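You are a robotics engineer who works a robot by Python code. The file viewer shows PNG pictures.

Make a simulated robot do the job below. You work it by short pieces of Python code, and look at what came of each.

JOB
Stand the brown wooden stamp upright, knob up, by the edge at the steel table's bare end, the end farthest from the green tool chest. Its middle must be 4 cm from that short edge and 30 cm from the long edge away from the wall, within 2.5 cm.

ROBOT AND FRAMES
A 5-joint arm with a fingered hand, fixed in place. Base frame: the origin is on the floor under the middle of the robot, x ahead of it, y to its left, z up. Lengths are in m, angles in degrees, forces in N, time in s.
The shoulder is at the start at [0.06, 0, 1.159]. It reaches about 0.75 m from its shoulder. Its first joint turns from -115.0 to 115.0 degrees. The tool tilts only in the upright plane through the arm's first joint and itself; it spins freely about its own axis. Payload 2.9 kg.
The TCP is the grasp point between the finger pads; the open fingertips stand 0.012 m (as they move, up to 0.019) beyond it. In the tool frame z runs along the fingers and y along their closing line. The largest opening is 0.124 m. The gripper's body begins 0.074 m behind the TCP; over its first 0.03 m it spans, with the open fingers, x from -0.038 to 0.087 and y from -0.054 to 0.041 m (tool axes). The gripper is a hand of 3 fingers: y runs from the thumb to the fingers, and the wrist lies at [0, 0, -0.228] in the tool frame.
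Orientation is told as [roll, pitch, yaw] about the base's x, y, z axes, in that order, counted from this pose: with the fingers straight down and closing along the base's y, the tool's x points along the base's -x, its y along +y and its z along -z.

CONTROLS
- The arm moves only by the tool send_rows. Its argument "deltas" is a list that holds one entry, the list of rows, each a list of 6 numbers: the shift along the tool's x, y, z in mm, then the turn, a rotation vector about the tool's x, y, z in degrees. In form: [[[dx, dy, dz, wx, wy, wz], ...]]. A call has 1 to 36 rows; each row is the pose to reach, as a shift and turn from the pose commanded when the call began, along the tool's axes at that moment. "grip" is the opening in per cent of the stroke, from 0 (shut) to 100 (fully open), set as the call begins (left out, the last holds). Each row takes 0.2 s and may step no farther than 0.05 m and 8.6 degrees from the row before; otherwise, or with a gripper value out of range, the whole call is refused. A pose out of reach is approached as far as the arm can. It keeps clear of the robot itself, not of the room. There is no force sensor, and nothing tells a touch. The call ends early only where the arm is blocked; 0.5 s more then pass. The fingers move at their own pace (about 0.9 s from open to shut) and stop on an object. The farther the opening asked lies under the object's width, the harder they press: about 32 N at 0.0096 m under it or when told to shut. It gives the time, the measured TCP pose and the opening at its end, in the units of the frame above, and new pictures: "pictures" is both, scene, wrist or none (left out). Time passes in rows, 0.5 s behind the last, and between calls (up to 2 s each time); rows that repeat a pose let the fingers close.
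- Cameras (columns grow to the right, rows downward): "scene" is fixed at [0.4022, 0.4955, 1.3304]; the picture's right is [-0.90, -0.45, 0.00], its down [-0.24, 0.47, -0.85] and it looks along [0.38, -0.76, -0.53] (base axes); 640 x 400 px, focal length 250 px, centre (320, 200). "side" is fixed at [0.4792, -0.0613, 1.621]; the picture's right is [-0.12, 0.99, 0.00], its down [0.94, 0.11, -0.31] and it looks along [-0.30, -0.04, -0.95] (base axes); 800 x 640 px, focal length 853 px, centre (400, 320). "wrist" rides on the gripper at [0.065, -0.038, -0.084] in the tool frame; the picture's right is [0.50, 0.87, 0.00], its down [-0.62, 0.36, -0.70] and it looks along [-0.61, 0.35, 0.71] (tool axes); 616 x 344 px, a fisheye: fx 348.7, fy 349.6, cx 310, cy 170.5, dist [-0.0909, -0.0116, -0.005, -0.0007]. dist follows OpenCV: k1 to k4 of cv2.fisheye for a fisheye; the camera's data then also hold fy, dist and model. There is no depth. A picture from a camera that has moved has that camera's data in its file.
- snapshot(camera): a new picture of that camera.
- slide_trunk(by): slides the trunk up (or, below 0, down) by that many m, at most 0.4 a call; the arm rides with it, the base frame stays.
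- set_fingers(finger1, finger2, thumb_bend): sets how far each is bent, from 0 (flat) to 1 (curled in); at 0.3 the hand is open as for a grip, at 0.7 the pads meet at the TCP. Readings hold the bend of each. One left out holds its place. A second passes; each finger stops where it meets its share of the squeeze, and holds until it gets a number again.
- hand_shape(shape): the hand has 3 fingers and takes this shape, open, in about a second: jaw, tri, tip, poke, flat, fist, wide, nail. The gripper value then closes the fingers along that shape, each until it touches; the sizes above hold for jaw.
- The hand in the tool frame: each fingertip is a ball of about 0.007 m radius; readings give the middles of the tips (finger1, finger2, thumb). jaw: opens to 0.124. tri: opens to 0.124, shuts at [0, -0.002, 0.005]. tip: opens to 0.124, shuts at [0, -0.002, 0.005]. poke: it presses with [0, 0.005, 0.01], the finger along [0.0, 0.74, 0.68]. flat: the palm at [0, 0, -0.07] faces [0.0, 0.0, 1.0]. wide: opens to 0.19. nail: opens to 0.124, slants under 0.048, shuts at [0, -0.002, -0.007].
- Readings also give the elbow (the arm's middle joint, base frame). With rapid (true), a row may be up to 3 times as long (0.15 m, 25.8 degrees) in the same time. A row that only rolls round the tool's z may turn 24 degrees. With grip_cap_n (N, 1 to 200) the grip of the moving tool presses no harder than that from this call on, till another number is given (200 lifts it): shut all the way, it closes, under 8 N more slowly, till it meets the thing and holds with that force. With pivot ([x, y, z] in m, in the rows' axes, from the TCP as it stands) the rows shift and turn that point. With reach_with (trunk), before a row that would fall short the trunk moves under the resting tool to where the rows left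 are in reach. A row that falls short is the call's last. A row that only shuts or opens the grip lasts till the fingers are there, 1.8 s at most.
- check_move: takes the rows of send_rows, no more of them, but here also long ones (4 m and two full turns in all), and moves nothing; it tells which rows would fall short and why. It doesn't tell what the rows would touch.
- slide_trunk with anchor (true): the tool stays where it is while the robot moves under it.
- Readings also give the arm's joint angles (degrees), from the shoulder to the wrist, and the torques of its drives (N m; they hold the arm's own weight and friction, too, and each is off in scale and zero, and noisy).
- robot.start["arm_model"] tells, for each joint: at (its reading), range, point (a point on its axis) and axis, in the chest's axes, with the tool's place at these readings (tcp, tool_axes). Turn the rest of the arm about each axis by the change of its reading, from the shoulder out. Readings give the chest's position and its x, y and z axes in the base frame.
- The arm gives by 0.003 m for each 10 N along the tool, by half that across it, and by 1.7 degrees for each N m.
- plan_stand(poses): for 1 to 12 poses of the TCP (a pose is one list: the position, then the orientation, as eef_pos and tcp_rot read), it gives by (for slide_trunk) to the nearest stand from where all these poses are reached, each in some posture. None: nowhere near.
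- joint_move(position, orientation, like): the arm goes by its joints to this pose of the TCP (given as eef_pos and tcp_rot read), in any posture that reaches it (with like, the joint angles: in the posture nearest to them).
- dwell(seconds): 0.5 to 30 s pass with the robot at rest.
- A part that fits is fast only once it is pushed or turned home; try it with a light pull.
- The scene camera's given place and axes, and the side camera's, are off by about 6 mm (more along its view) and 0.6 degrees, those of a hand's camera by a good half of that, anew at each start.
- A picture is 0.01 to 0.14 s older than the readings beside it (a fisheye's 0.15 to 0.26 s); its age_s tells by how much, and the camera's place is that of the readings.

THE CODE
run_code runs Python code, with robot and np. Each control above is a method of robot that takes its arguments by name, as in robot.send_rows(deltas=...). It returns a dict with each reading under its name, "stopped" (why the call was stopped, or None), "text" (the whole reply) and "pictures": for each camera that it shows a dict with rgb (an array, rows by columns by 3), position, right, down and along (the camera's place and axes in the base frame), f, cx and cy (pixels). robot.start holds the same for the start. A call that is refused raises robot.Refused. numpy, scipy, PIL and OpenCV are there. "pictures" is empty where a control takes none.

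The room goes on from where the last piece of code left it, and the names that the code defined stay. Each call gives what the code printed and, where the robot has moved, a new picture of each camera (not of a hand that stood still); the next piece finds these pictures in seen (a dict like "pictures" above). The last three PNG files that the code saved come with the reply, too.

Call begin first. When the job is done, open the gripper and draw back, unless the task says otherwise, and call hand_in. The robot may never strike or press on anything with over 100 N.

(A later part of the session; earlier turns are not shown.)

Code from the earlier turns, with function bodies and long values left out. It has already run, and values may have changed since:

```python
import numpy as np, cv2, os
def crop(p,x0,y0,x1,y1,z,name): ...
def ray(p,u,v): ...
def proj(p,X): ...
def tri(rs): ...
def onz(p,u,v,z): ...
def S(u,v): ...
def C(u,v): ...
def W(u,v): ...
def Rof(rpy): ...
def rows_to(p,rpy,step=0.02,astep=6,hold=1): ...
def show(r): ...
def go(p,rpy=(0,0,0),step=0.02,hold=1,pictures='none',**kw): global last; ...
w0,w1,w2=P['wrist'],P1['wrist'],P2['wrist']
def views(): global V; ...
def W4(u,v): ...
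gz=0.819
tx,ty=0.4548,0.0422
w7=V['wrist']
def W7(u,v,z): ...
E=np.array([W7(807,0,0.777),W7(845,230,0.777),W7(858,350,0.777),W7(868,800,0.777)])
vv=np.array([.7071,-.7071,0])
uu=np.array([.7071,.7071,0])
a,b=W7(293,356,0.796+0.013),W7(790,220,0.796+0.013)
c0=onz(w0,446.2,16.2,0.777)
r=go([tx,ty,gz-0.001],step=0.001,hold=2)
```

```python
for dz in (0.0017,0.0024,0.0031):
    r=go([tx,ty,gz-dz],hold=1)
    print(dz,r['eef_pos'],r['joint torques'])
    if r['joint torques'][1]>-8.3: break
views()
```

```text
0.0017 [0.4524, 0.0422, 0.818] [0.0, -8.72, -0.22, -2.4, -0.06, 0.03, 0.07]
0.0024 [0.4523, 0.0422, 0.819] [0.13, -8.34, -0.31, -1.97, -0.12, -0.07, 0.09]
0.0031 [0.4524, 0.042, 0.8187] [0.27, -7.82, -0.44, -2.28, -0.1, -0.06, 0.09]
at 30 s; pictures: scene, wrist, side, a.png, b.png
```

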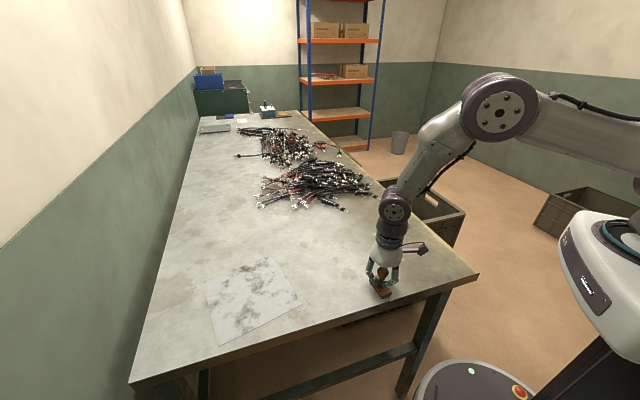

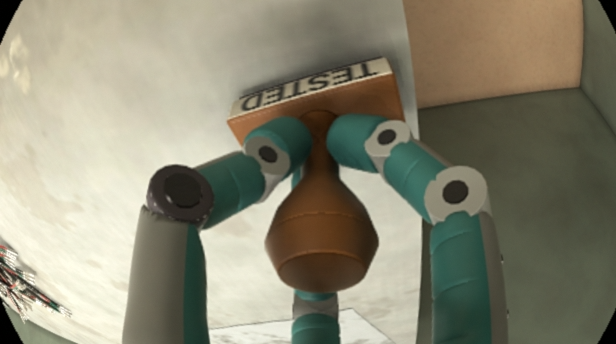

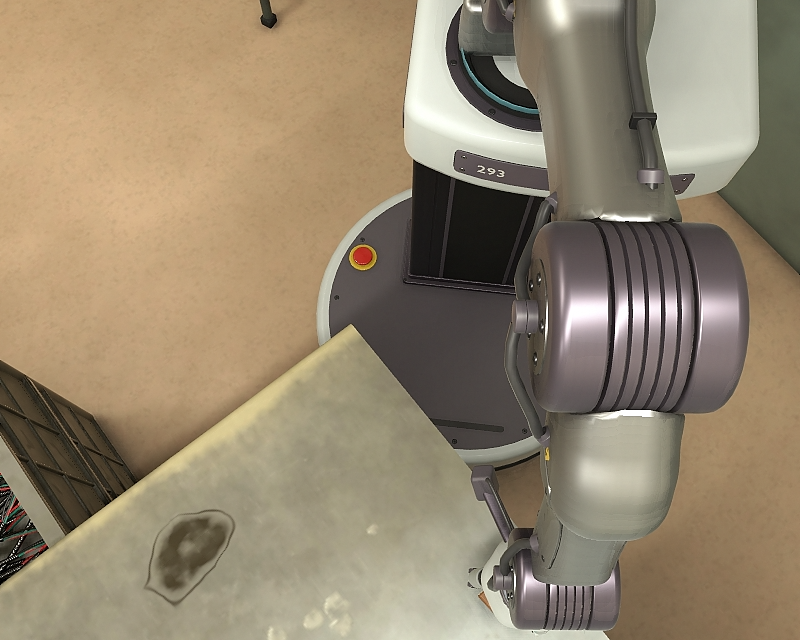

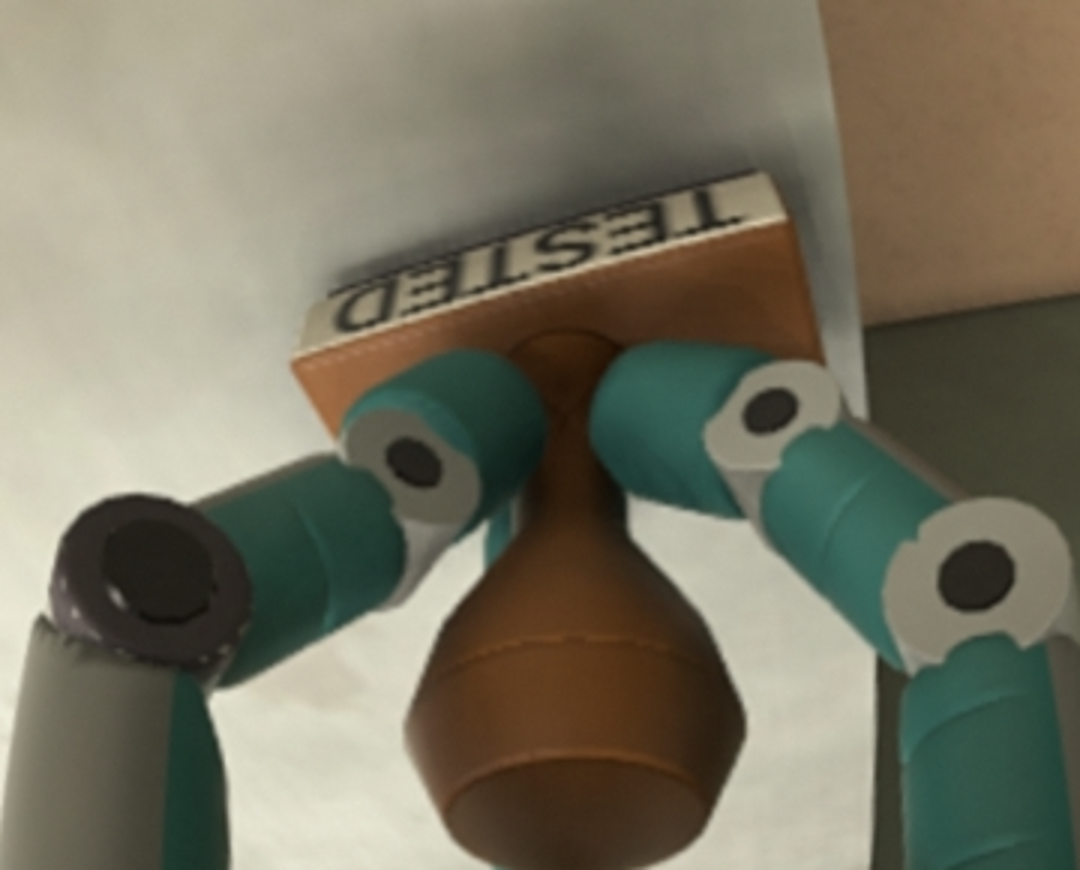

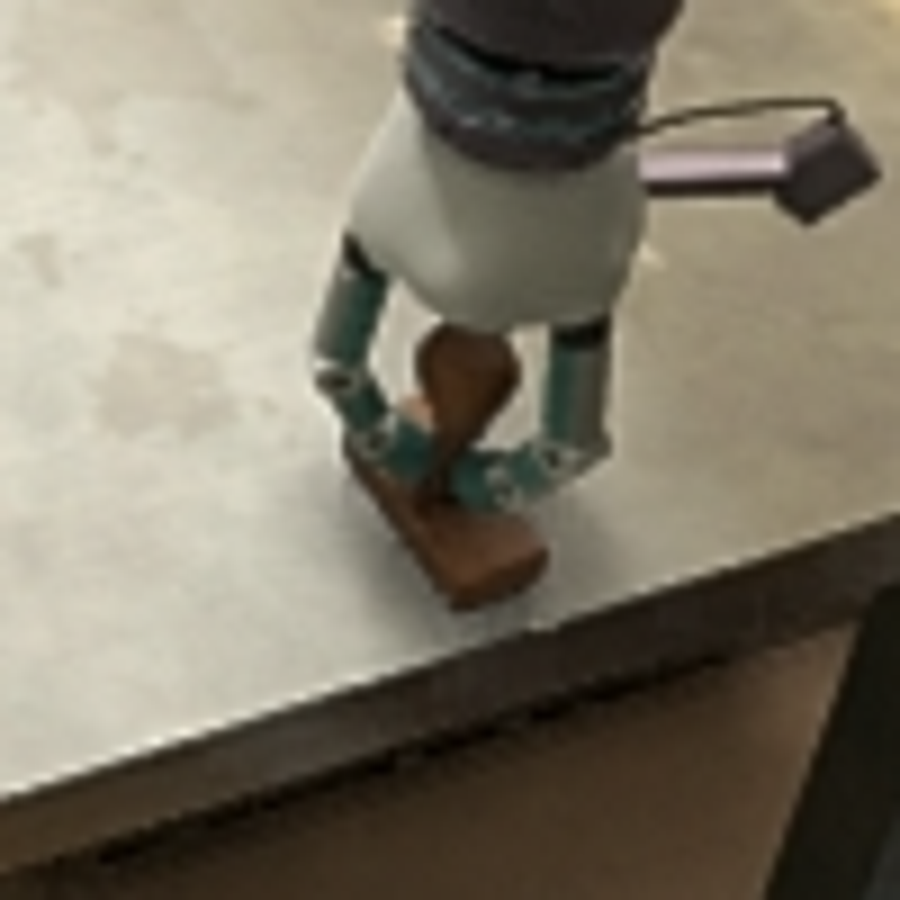

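```python
r=go([tx,ty,gz-0.002],hold=1)
r=go([tx,ty,gz-0.002],grip=18,hold=4)
r=go([tx,ty,gz-0.002],grip=65,hold=6);show(r)
views()
```

```text
stopped None
time_s 34.9
eef_pos [0.451, 0.0426, 0.8179]
tcp_rot [-0.1, 0.1, -0.1]
opening 0.0808
bend [0.44, 0.44, 0.44]
fingertips [[0.0404, 0.0231, 0.0052], [-0.0404, 0.0227, 0.0044], [0.0004, -0.0475, 0.0052]]
joint angles [-6.0, 66.5, 0.0, 92.8, 0.0, 20.7, -84.1]
joint torques [0.23, -8.85, -0.31, -2.09, -0.13, 0.14, 0.09]
at 35 s; pictures: scene, wrist, side, a.png, b.png
```

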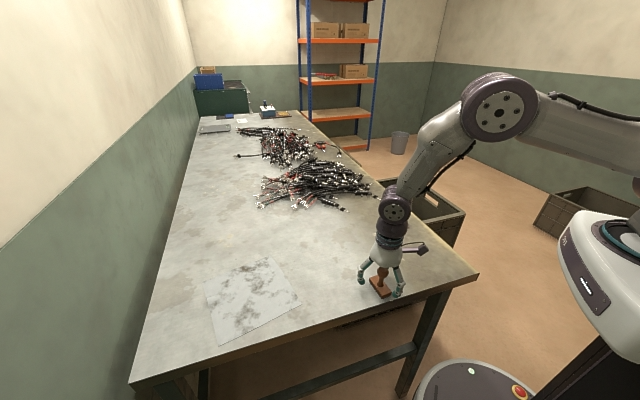

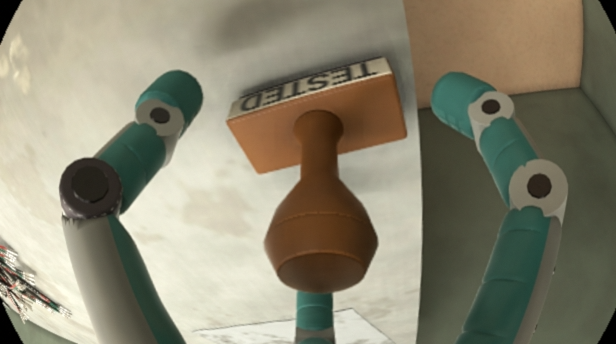

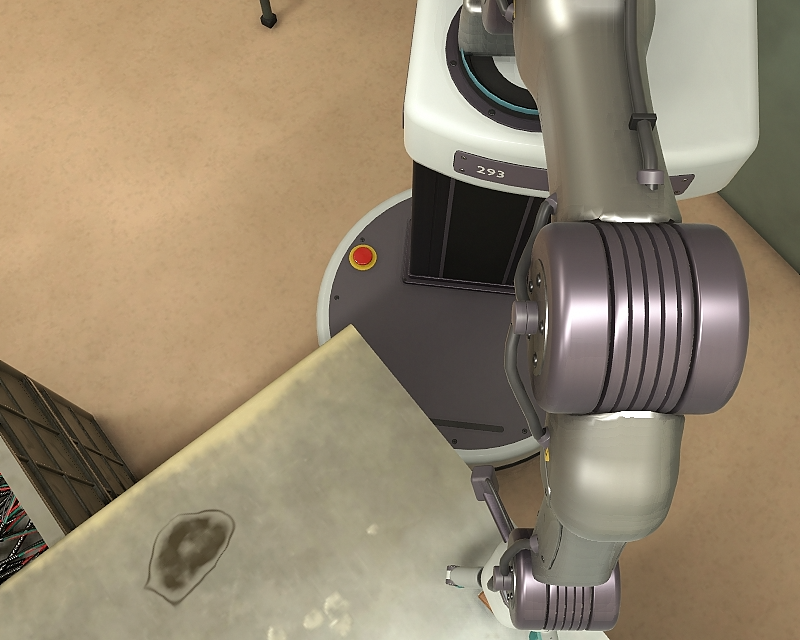

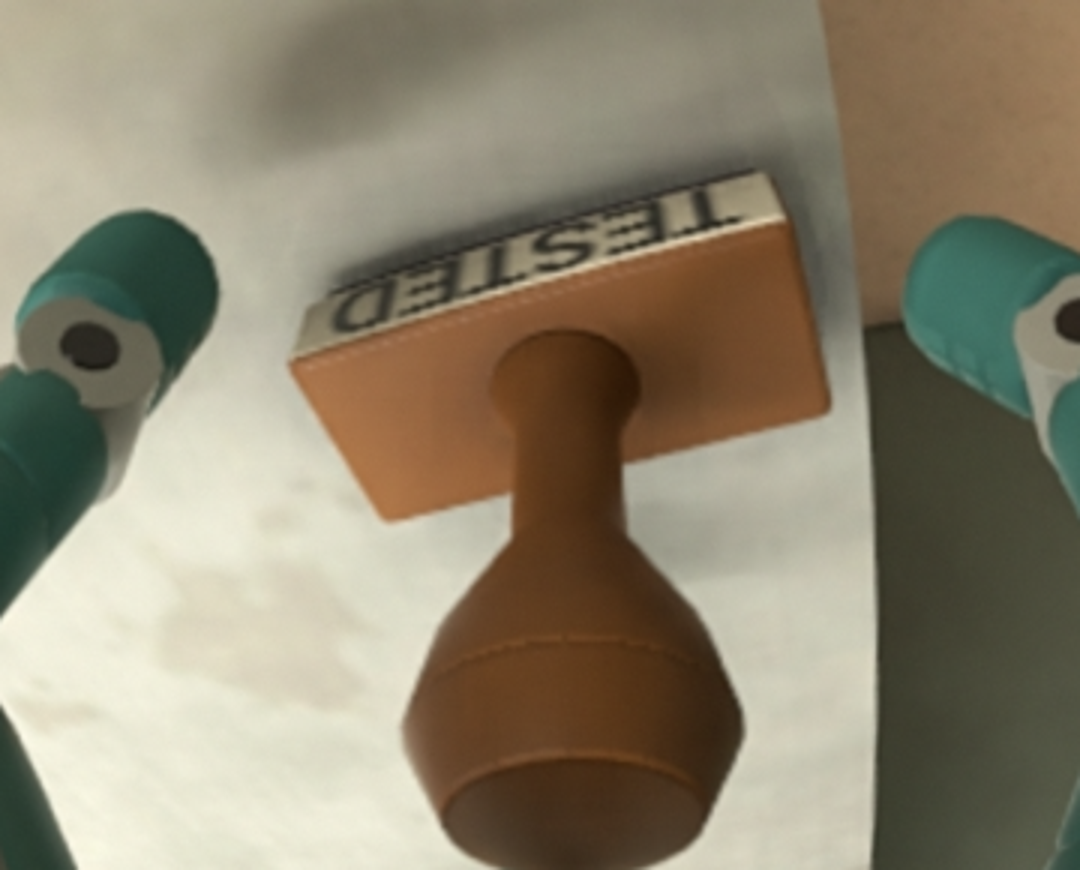

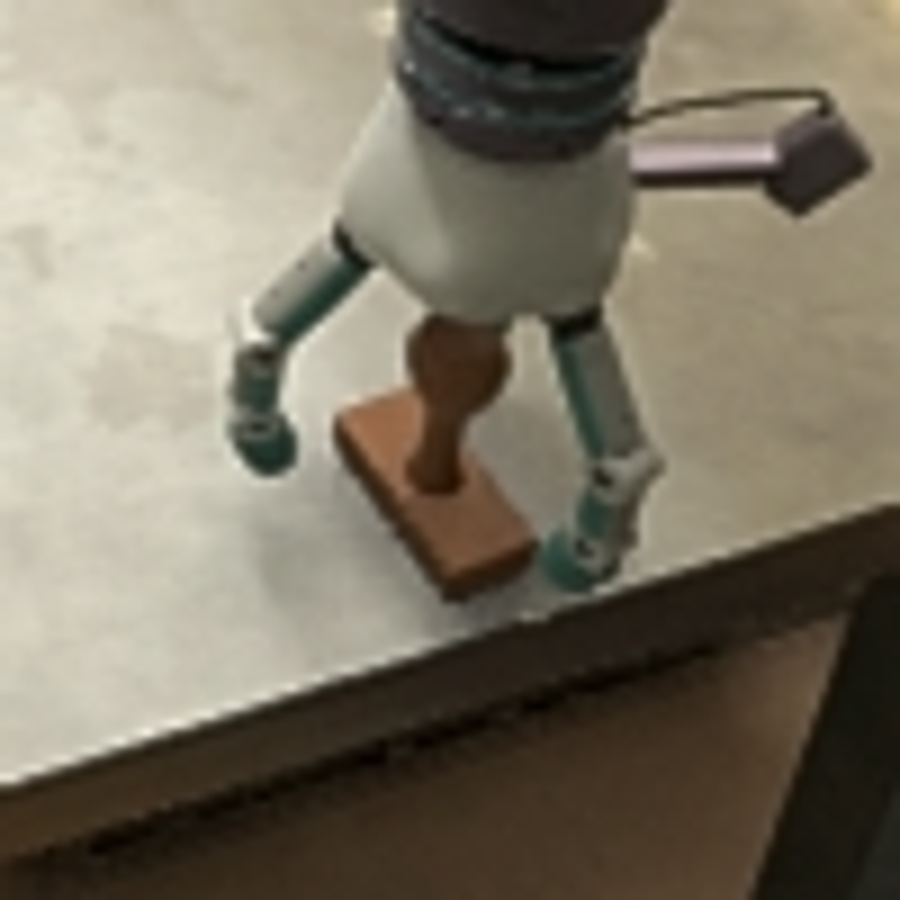

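```python
r=go([tx,ty,0.90],step=0.01)
r=go([tx,ty,1.0],step=0.025,grip=100)
r=go([0.28,-0.25,1.03],step=0.03);show(r)
F={c:robot.snapshot(camera=c)['pictures'][c] for c in ['side','scene','wrist']}
crop(F['side'],450,520,620,640,6,'a.png')
crop(F['scene'],340,240,440,330,9,'b.png')
```

```text
stopped None
time_s 42.0
eef_pos [0.2771, -0.2492, 1.0308]
tcp_rot [0.0, 0.0, -0.1]
opening 0.1239
bend [0.3, 0.3, 0.3]
fingertips [[0.0603, 0.0346, 0.0044], [-0.0598, 0.0355, 0.0049], [-0.0001, -0.068, 0.0051]]
joint angles [48.9, 25.9, 0.0, 113.2, 0.0, 40.8, -138.9]
joint torques [-0.26, -5.64, -0.2, -3.33, -0.13, 0.1, 0.09]
at 42 s; pictures: scene, wrist, side, a.png, b.png
```

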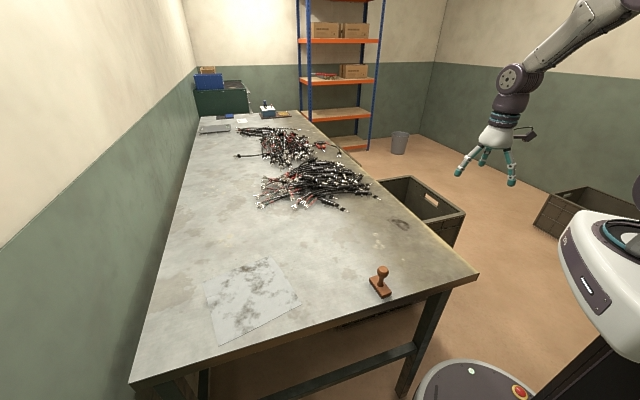

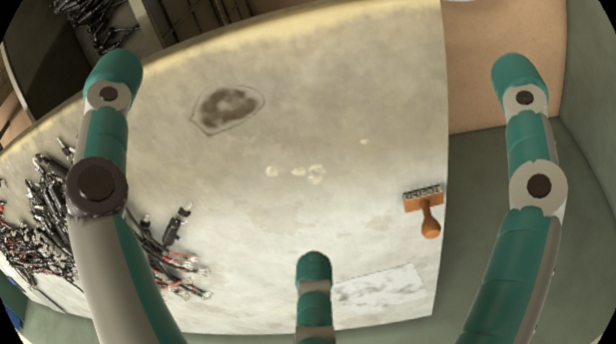

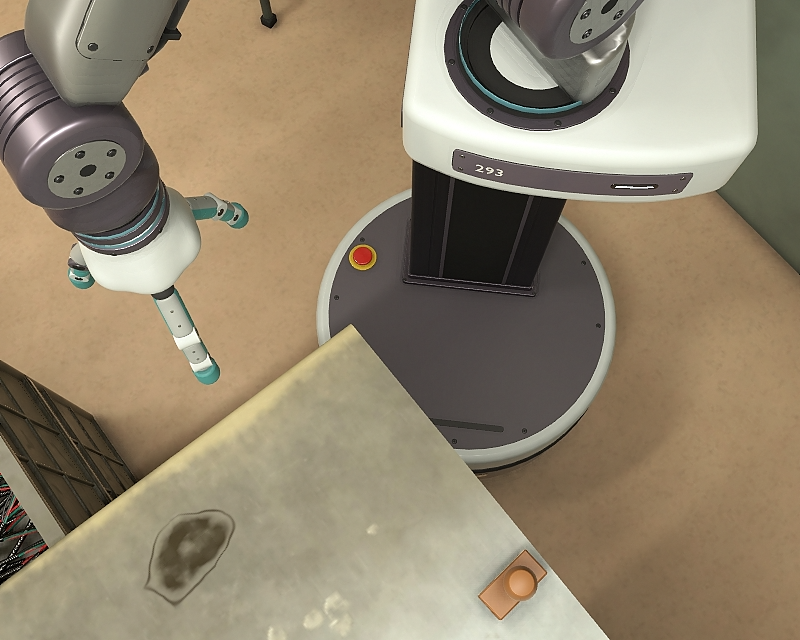

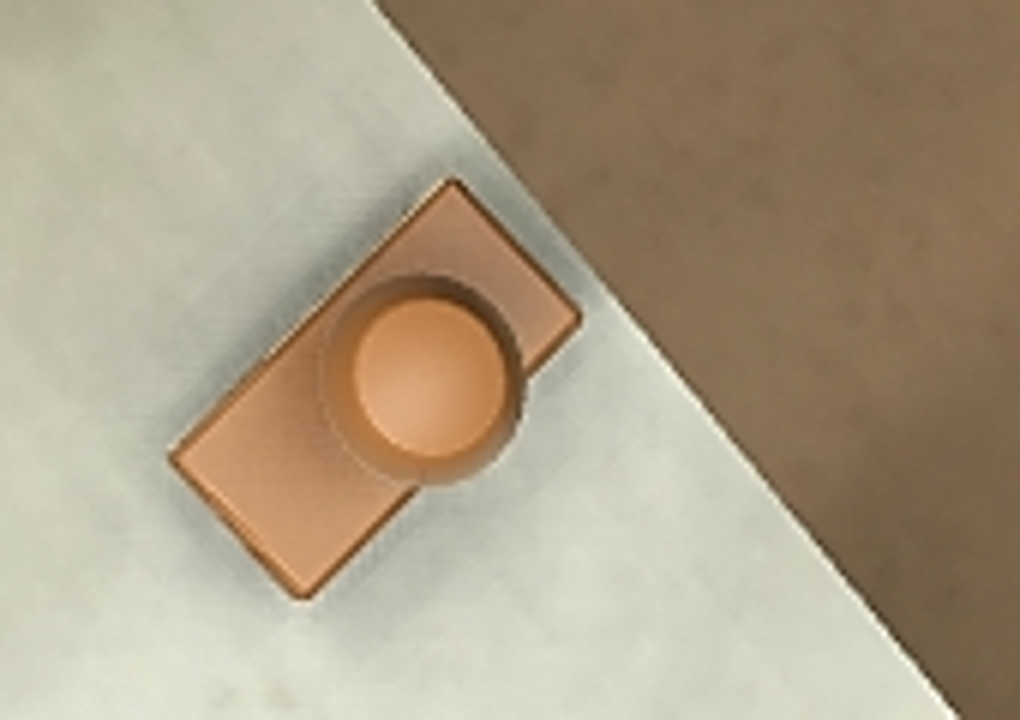

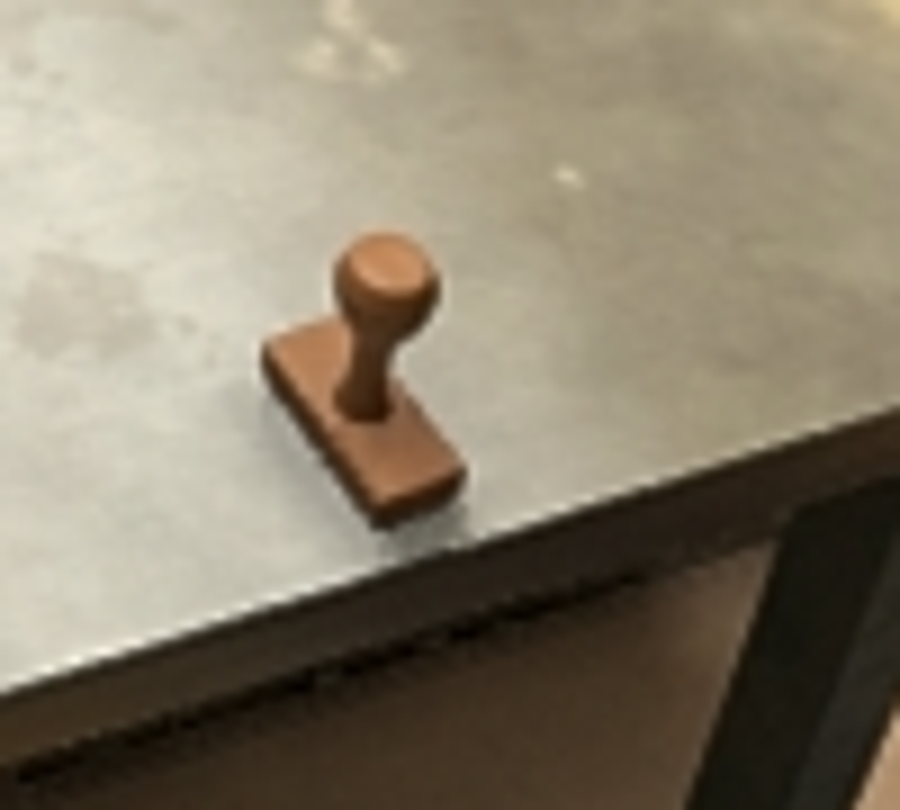

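```python
def dist(p,a,b):
    d=(b-a)[:2];d/=np.linalg.norm(d);q=(p-a)[:2];return abs(d[0]*q[1]-d[1]*q[0])
for zt in (0.776,0.782):
    p=F['side'];m=np.mean([onz(p,450+u/6,520+v/6,zt+0.019) for u,v in [(453,178),(584,318),(303,602),(168,458)]],0)
    c=onz(p,351.2,323.8,zt)
    print('side',zt,m,dist(m,c,onz(p,450+960/6,520+718/6,zt)),dist(m,c,onz(p,0,586,zt)))
    p=F['scene'];m=np.mean([onz(p,340+u/9,240+v/9,zt+0.019) for u,v in [(263,347),(467,468)]],0)
    c=onz(p,479.6,273.1,zt)
    print('scene',zt,m,dist(m,c,onz(p,128.3,383.3,zt)),dist(m,c,onz(p,376,180.5,zt)))
```

```text
side 0.776 [0.4577 0.0414 0.795 ] 0.04037713406120444 0.2993529745427366
scene 0.776 [0.456  0.0338 0.795 ] 0.039152510893754155 0.3009231835509736
side 0.782 [0.4578 0.0406 0.801 ] 0.04010470320714679 0.2972179499325956
scene 0.782 [0.4554 0.039  0.801 ] 0.03858843667040546 0.29777631605744936
at 42 s; pictures: none, as the robot has not moved
```

Request:
hand_in()

```text
Handed in.
```

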